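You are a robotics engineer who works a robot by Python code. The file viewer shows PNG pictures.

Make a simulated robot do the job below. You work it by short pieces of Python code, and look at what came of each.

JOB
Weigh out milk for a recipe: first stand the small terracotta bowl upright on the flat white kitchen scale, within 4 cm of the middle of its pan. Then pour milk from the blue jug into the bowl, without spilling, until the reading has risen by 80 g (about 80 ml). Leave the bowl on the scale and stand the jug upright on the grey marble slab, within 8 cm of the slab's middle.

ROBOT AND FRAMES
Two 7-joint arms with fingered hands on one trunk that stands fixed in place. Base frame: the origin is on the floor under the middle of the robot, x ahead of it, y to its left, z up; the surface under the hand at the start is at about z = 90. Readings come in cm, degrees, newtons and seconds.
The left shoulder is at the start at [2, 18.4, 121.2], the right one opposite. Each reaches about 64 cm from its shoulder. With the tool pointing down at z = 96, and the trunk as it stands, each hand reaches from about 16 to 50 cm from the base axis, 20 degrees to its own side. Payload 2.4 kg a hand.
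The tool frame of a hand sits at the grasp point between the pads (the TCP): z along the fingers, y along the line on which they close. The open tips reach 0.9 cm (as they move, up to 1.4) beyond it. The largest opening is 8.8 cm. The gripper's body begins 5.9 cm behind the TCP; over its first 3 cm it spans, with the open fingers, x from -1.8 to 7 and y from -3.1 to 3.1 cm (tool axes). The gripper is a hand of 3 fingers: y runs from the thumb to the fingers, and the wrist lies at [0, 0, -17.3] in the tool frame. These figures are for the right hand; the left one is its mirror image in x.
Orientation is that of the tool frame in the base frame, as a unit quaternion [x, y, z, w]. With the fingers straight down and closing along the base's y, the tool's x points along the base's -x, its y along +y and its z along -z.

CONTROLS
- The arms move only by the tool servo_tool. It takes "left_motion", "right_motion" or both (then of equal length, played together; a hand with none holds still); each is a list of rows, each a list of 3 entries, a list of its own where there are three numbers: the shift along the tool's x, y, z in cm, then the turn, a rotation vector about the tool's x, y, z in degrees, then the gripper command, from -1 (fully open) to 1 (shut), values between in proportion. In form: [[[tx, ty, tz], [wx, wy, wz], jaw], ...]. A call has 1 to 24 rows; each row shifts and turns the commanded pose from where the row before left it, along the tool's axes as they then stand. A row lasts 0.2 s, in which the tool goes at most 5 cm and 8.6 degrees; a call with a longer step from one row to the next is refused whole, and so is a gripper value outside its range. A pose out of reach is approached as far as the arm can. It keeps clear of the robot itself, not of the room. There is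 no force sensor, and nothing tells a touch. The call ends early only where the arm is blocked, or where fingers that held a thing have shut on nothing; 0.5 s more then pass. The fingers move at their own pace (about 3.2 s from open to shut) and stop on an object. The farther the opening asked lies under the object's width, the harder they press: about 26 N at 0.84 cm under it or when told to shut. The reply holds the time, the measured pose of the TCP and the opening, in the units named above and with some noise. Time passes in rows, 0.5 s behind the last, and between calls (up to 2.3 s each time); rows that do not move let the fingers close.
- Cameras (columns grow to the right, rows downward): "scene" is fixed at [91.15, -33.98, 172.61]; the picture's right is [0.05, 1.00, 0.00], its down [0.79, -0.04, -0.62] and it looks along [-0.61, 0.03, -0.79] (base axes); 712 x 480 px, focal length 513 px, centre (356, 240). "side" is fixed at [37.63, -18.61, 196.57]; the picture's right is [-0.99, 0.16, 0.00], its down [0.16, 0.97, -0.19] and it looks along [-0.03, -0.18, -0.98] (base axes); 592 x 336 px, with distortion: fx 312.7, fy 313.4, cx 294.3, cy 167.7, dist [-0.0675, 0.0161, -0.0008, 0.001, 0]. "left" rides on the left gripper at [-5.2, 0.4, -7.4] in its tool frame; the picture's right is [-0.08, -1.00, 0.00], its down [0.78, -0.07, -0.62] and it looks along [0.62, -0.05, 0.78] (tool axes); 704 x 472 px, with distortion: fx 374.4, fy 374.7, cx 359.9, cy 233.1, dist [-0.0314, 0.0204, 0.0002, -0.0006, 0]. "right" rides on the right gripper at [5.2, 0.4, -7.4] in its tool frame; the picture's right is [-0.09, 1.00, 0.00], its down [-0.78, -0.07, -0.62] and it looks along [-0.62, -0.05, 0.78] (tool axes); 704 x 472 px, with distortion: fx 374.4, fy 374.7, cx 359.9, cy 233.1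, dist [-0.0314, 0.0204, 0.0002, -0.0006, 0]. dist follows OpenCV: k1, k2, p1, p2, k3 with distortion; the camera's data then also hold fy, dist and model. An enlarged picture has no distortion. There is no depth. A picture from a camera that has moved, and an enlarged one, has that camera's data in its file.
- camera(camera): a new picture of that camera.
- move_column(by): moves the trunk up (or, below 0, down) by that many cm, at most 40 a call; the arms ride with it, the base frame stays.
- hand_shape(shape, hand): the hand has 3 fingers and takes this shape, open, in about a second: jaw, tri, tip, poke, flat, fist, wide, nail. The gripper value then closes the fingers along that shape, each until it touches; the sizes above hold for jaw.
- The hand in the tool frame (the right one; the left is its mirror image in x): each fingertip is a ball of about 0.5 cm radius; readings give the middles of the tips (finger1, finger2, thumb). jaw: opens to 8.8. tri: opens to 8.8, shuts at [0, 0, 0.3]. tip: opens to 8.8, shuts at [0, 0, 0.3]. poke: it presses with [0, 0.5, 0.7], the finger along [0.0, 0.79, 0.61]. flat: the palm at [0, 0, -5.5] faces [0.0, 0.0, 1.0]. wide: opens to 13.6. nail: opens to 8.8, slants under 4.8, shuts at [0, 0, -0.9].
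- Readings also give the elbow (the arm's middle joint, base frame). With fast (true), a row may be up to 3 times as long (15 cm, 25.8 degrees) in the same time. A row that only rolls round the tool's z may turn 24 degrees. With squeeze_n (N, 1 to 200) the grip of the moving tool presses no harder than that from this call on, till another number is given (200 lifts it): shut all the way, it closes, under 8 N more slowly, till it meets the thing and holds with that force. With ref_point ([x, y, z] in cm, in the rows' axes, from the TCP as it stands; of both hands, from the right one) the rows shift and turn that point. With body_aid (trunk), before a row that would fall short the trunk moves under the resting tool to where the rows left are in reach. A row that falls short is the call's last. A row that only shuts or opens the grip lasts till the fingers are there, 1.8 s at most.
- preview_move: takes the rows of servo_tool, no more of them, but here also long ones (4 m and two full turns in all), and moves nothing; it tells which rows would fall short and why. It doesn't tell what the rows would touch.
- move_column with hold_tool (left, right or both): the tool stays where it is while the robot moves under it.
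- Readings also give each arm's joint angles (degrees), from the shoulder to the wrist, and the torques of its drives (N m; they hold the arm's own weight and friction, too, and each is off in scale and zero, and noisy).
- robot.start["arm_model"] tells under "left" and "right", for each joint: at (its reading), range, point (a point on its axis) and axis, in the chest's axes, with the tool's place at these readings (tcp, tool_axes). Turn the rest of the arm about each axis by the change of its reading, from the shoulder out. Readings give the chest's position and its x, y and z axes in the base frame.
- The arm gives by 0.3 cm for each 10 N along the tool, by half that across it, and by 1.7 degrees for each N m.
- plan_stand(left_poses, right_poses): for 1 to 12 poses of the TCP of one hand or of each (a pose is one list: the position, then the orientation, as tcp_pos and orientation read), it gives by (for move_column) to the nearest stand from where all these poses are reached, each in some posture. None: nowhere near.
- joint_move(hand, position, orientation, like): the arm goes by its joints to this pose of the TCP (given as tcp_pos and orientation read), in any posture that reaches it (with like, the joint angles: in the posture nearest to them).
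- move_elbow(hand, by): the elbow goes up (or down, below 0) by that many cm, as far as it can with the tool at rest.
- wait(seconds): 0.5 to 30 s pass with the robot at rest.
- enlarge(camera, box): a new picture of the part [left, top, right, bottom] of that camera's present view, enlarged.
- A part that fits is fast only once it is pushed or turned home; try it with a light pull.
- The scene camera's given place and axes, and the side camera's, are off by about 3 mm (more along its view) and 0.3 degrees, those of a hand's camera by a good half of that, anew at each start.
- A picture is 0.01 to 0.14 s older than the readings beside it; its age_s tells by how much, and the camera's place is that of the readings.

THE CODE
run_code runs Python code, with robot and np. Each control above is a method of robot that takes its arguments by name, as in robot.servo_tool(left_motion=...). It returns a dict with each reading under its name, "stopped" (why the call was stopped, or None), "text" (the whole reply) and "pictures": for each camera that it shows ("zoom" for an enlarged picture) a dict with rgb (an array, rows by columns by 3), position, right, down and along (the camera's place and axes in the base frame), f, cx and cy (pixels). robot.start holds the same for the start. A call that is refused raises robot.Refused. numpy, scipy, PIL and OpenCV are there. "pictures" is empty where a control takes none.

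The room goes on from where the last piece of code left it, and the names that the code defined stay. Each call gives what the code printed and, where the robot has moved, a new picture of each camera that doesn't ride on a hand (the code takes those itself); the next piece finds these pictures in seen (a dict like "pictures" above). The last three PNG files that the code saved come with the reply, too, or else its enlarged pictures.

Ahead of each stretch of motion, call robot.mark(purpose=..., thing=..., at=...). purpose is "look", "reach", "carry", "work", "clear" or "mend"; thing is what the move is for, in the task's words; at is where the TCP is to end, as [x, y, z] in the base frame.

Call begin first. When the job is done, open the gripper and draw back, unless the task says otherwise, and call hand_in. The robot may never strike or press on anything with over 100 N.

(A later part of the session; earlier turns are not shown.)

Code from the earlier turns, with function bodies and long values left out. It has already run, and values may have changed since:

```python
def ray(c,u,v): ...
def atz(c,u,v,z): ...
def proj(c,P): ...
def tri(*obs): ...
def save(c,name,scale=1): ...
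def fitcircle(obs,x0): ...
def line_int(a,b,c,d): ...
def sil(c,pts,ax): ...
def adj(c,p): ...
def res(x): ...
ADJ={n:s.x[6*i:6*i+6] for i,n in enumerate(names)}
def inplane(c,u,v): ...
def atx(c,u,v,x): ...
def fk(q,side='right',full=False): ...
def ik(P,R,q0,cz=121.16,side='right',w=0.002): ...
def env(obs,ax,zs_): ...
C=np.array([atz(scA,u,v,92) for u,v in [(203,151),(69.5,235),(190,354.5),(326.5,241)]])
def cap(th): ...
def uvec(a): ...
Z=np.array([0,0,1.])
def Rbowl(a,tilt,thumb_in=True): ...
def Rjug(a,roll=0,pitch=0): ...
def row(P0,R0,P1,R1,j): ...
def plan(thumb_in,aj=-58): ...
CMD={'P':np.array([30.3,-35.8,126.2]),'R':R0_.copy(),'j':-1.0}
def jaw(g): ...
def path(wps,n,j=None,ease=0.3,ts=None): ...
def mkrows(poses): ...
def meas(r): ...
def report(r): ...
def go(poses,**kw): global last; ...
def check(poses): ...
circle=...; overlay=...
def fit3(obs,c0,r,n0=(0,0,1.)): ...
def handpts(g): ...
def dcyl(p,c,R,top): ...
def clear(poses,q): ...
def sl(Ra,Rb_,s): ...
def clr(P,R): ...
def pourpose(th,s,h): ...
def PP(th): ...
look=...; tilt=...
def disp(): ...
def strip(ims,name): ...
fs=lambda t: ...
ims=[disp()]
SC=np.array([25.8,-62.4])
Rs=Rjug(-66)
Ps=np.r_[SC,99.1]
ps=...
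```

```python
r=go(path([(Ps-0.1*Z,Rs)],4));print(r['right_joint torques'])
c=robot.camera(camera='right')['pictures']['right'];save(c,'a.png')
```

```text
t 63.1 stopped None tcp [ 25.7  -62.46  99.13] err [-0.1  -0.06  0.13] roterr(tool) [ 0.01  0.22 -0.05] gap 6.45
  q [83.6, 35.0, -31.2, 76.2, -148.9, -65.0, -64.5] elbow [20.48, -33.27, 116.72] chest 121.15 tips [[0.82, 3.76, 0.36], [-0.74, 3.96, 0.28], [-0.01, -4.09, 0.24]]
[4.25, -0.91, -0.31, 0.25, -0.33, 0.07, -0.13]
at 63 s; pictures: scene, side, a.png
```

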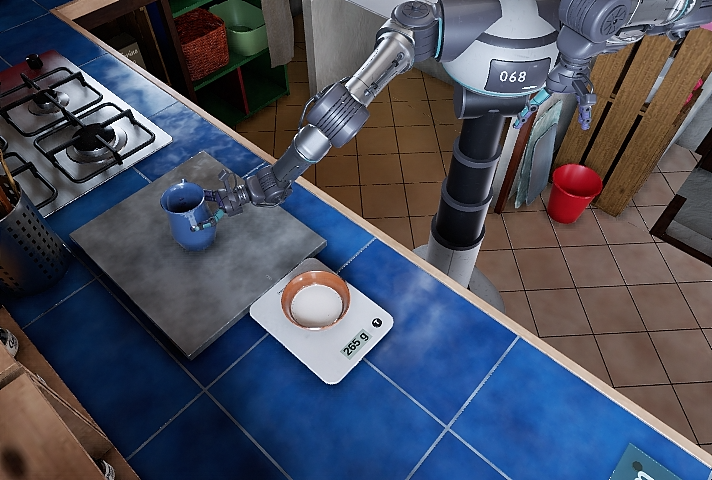

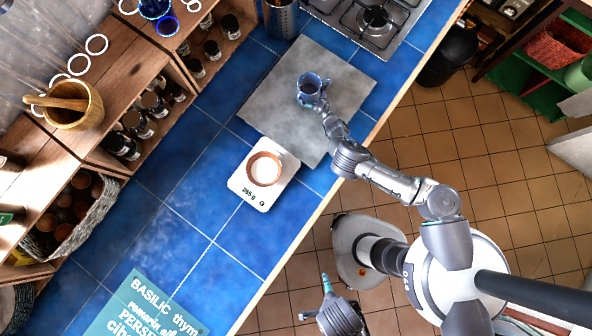

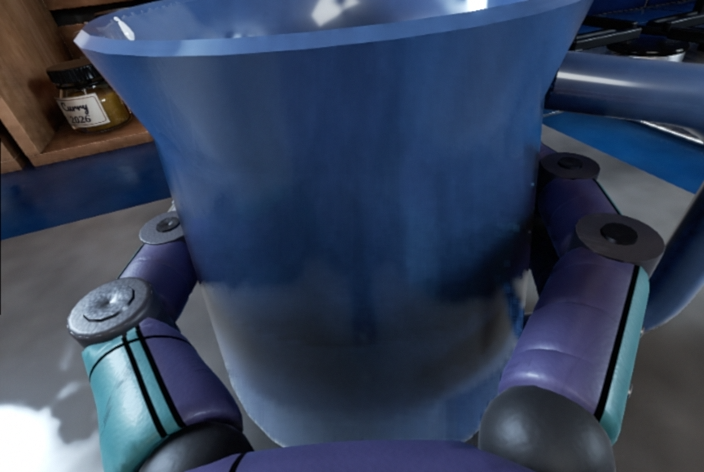

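```python
u=uvec(-66);Pend=CMD['P']-15*u+9*Z
robot.mark(purpose='clear',thing='blue jug',at=[float(v) for v in Pend])
r=go([(CMD['P'],Rs,-1.0)])
if r['right_finger_gap']>8.6:
    ps=path([(CMD['P']-5.5*u,Rs),(CMD['P']-11.5*u+3*Z,Rs),(Pend,Rs)],13,ease=0.4)
    if check(ps): r=go(ps)
z=adj(robot.enlarge(camera='scene',box=[60,140,400,390])['pictures']['zoom'],ADJ['scene']);overlay(z,[circle(C.mean(0),92,8,36)],'a.png',2)
z=adj(robot.enlarge(camera='scene',box=[235,245,415,390])['pictures']['zoom'],ADJ['scene']);save(z,'b.png',1.5)
z2=adj(robot.enlarge(camera='side',box=[190,30,420,220])['pictures']['zoom'],ADJ['side']);save(z2,'c.png',2)
```

```text
t 64.8 stopped None tcp [ 25.82 -62.31  99.02] err [0.02 0.09 0.02] roterr(tool) [ 0.01  0.18 -0.27] gap 8.77
  q [83.4, 34.8, -31.0, 76.2, -148.7, -65.1, -64.6] elbow [20.72, -33.31, 116.73] chest 121.14 tips [[0.85, 4.88, 0.4], [-0.79, 4.86, 0.27], [-0.01, -5.05, 0.27]]
max step 2.6 0.0
every row is in reach
right fingertips at the last pose, as now bent (base frame): [[15.4, -50.9, 108.8], [15.4, -50.9, 107.2], [24.5, -46.7, 108.0]]
t 67.7 stopped None tcp [ 19.65 -48.66 108.03] err [-0.05  0.04  0.03] roterr(tool) [-0.17  0.11 -0.32] gap 8.71
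  q [107.9, 16.4, -37.4, 135.9, -147.6, -93.5, -51.1] elbow [23.93, -26.71, 126.16] chest 121.19 tips [[0.8, 4.87, 0.37], [-0.79, 4.86, 0.27], [0.02, -5.0, 0.33]]
at 68 s; pictures: scene, side, a.png, b.png, c.png
```

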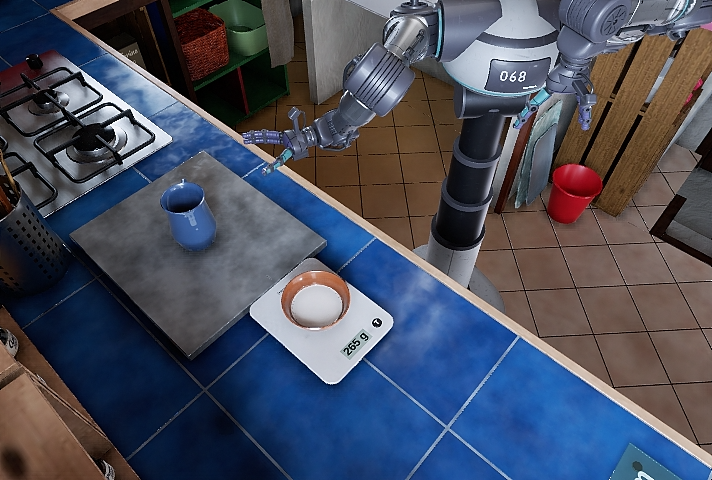

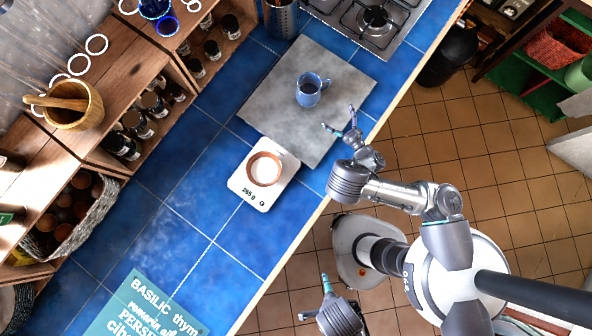

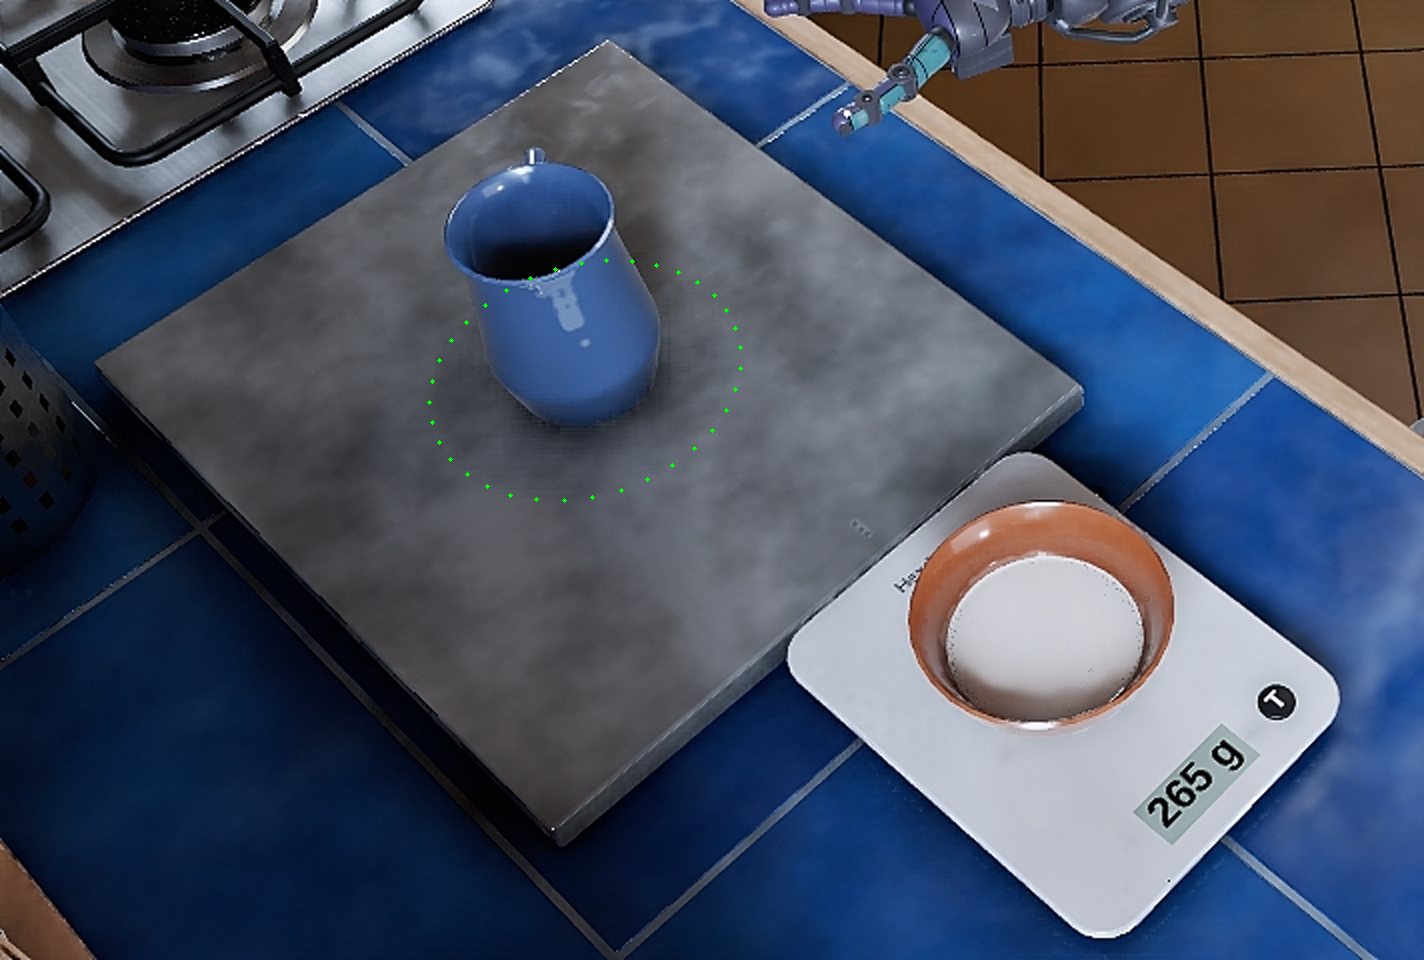

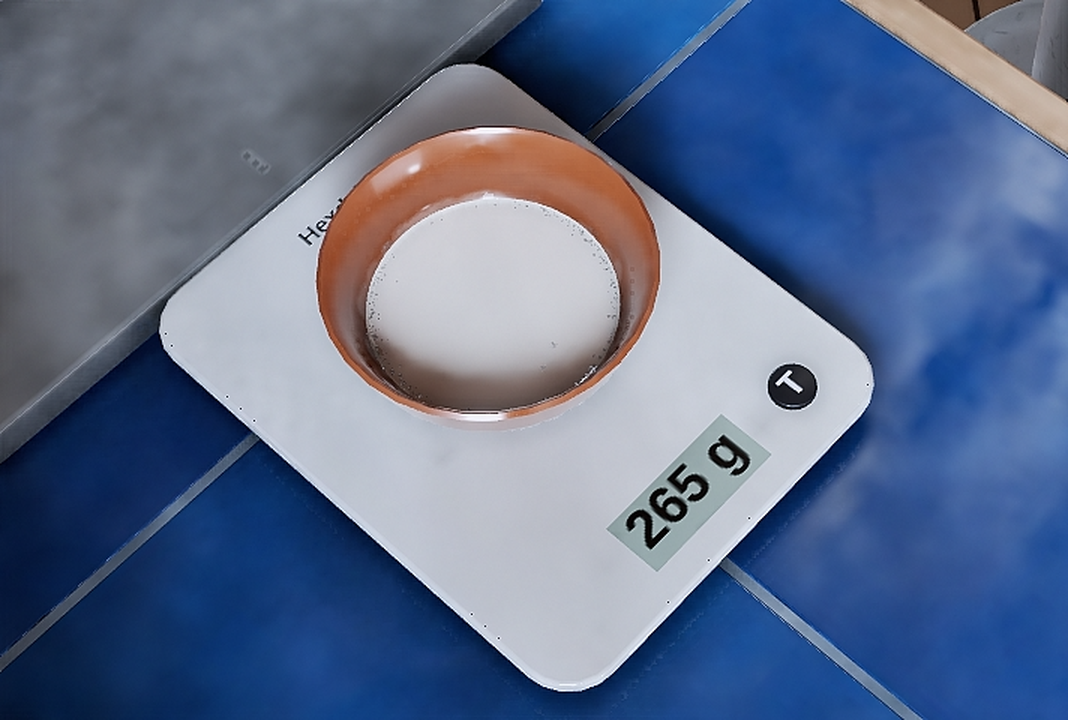

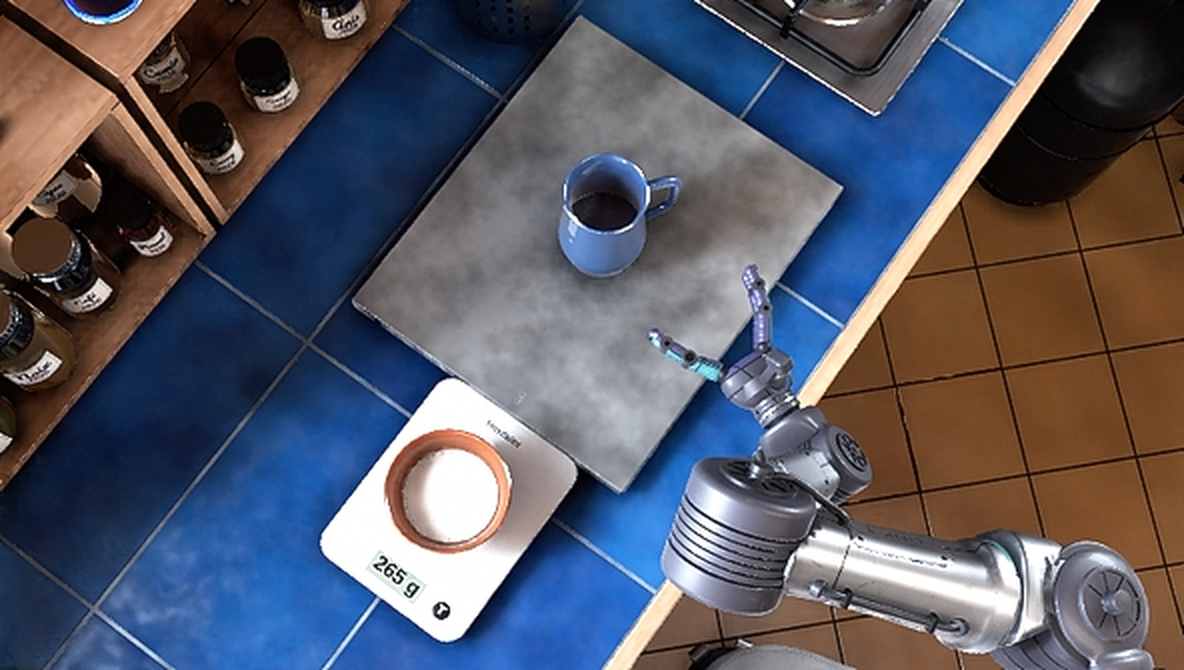

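Request:
hand_in()

```text
Handed in.
```

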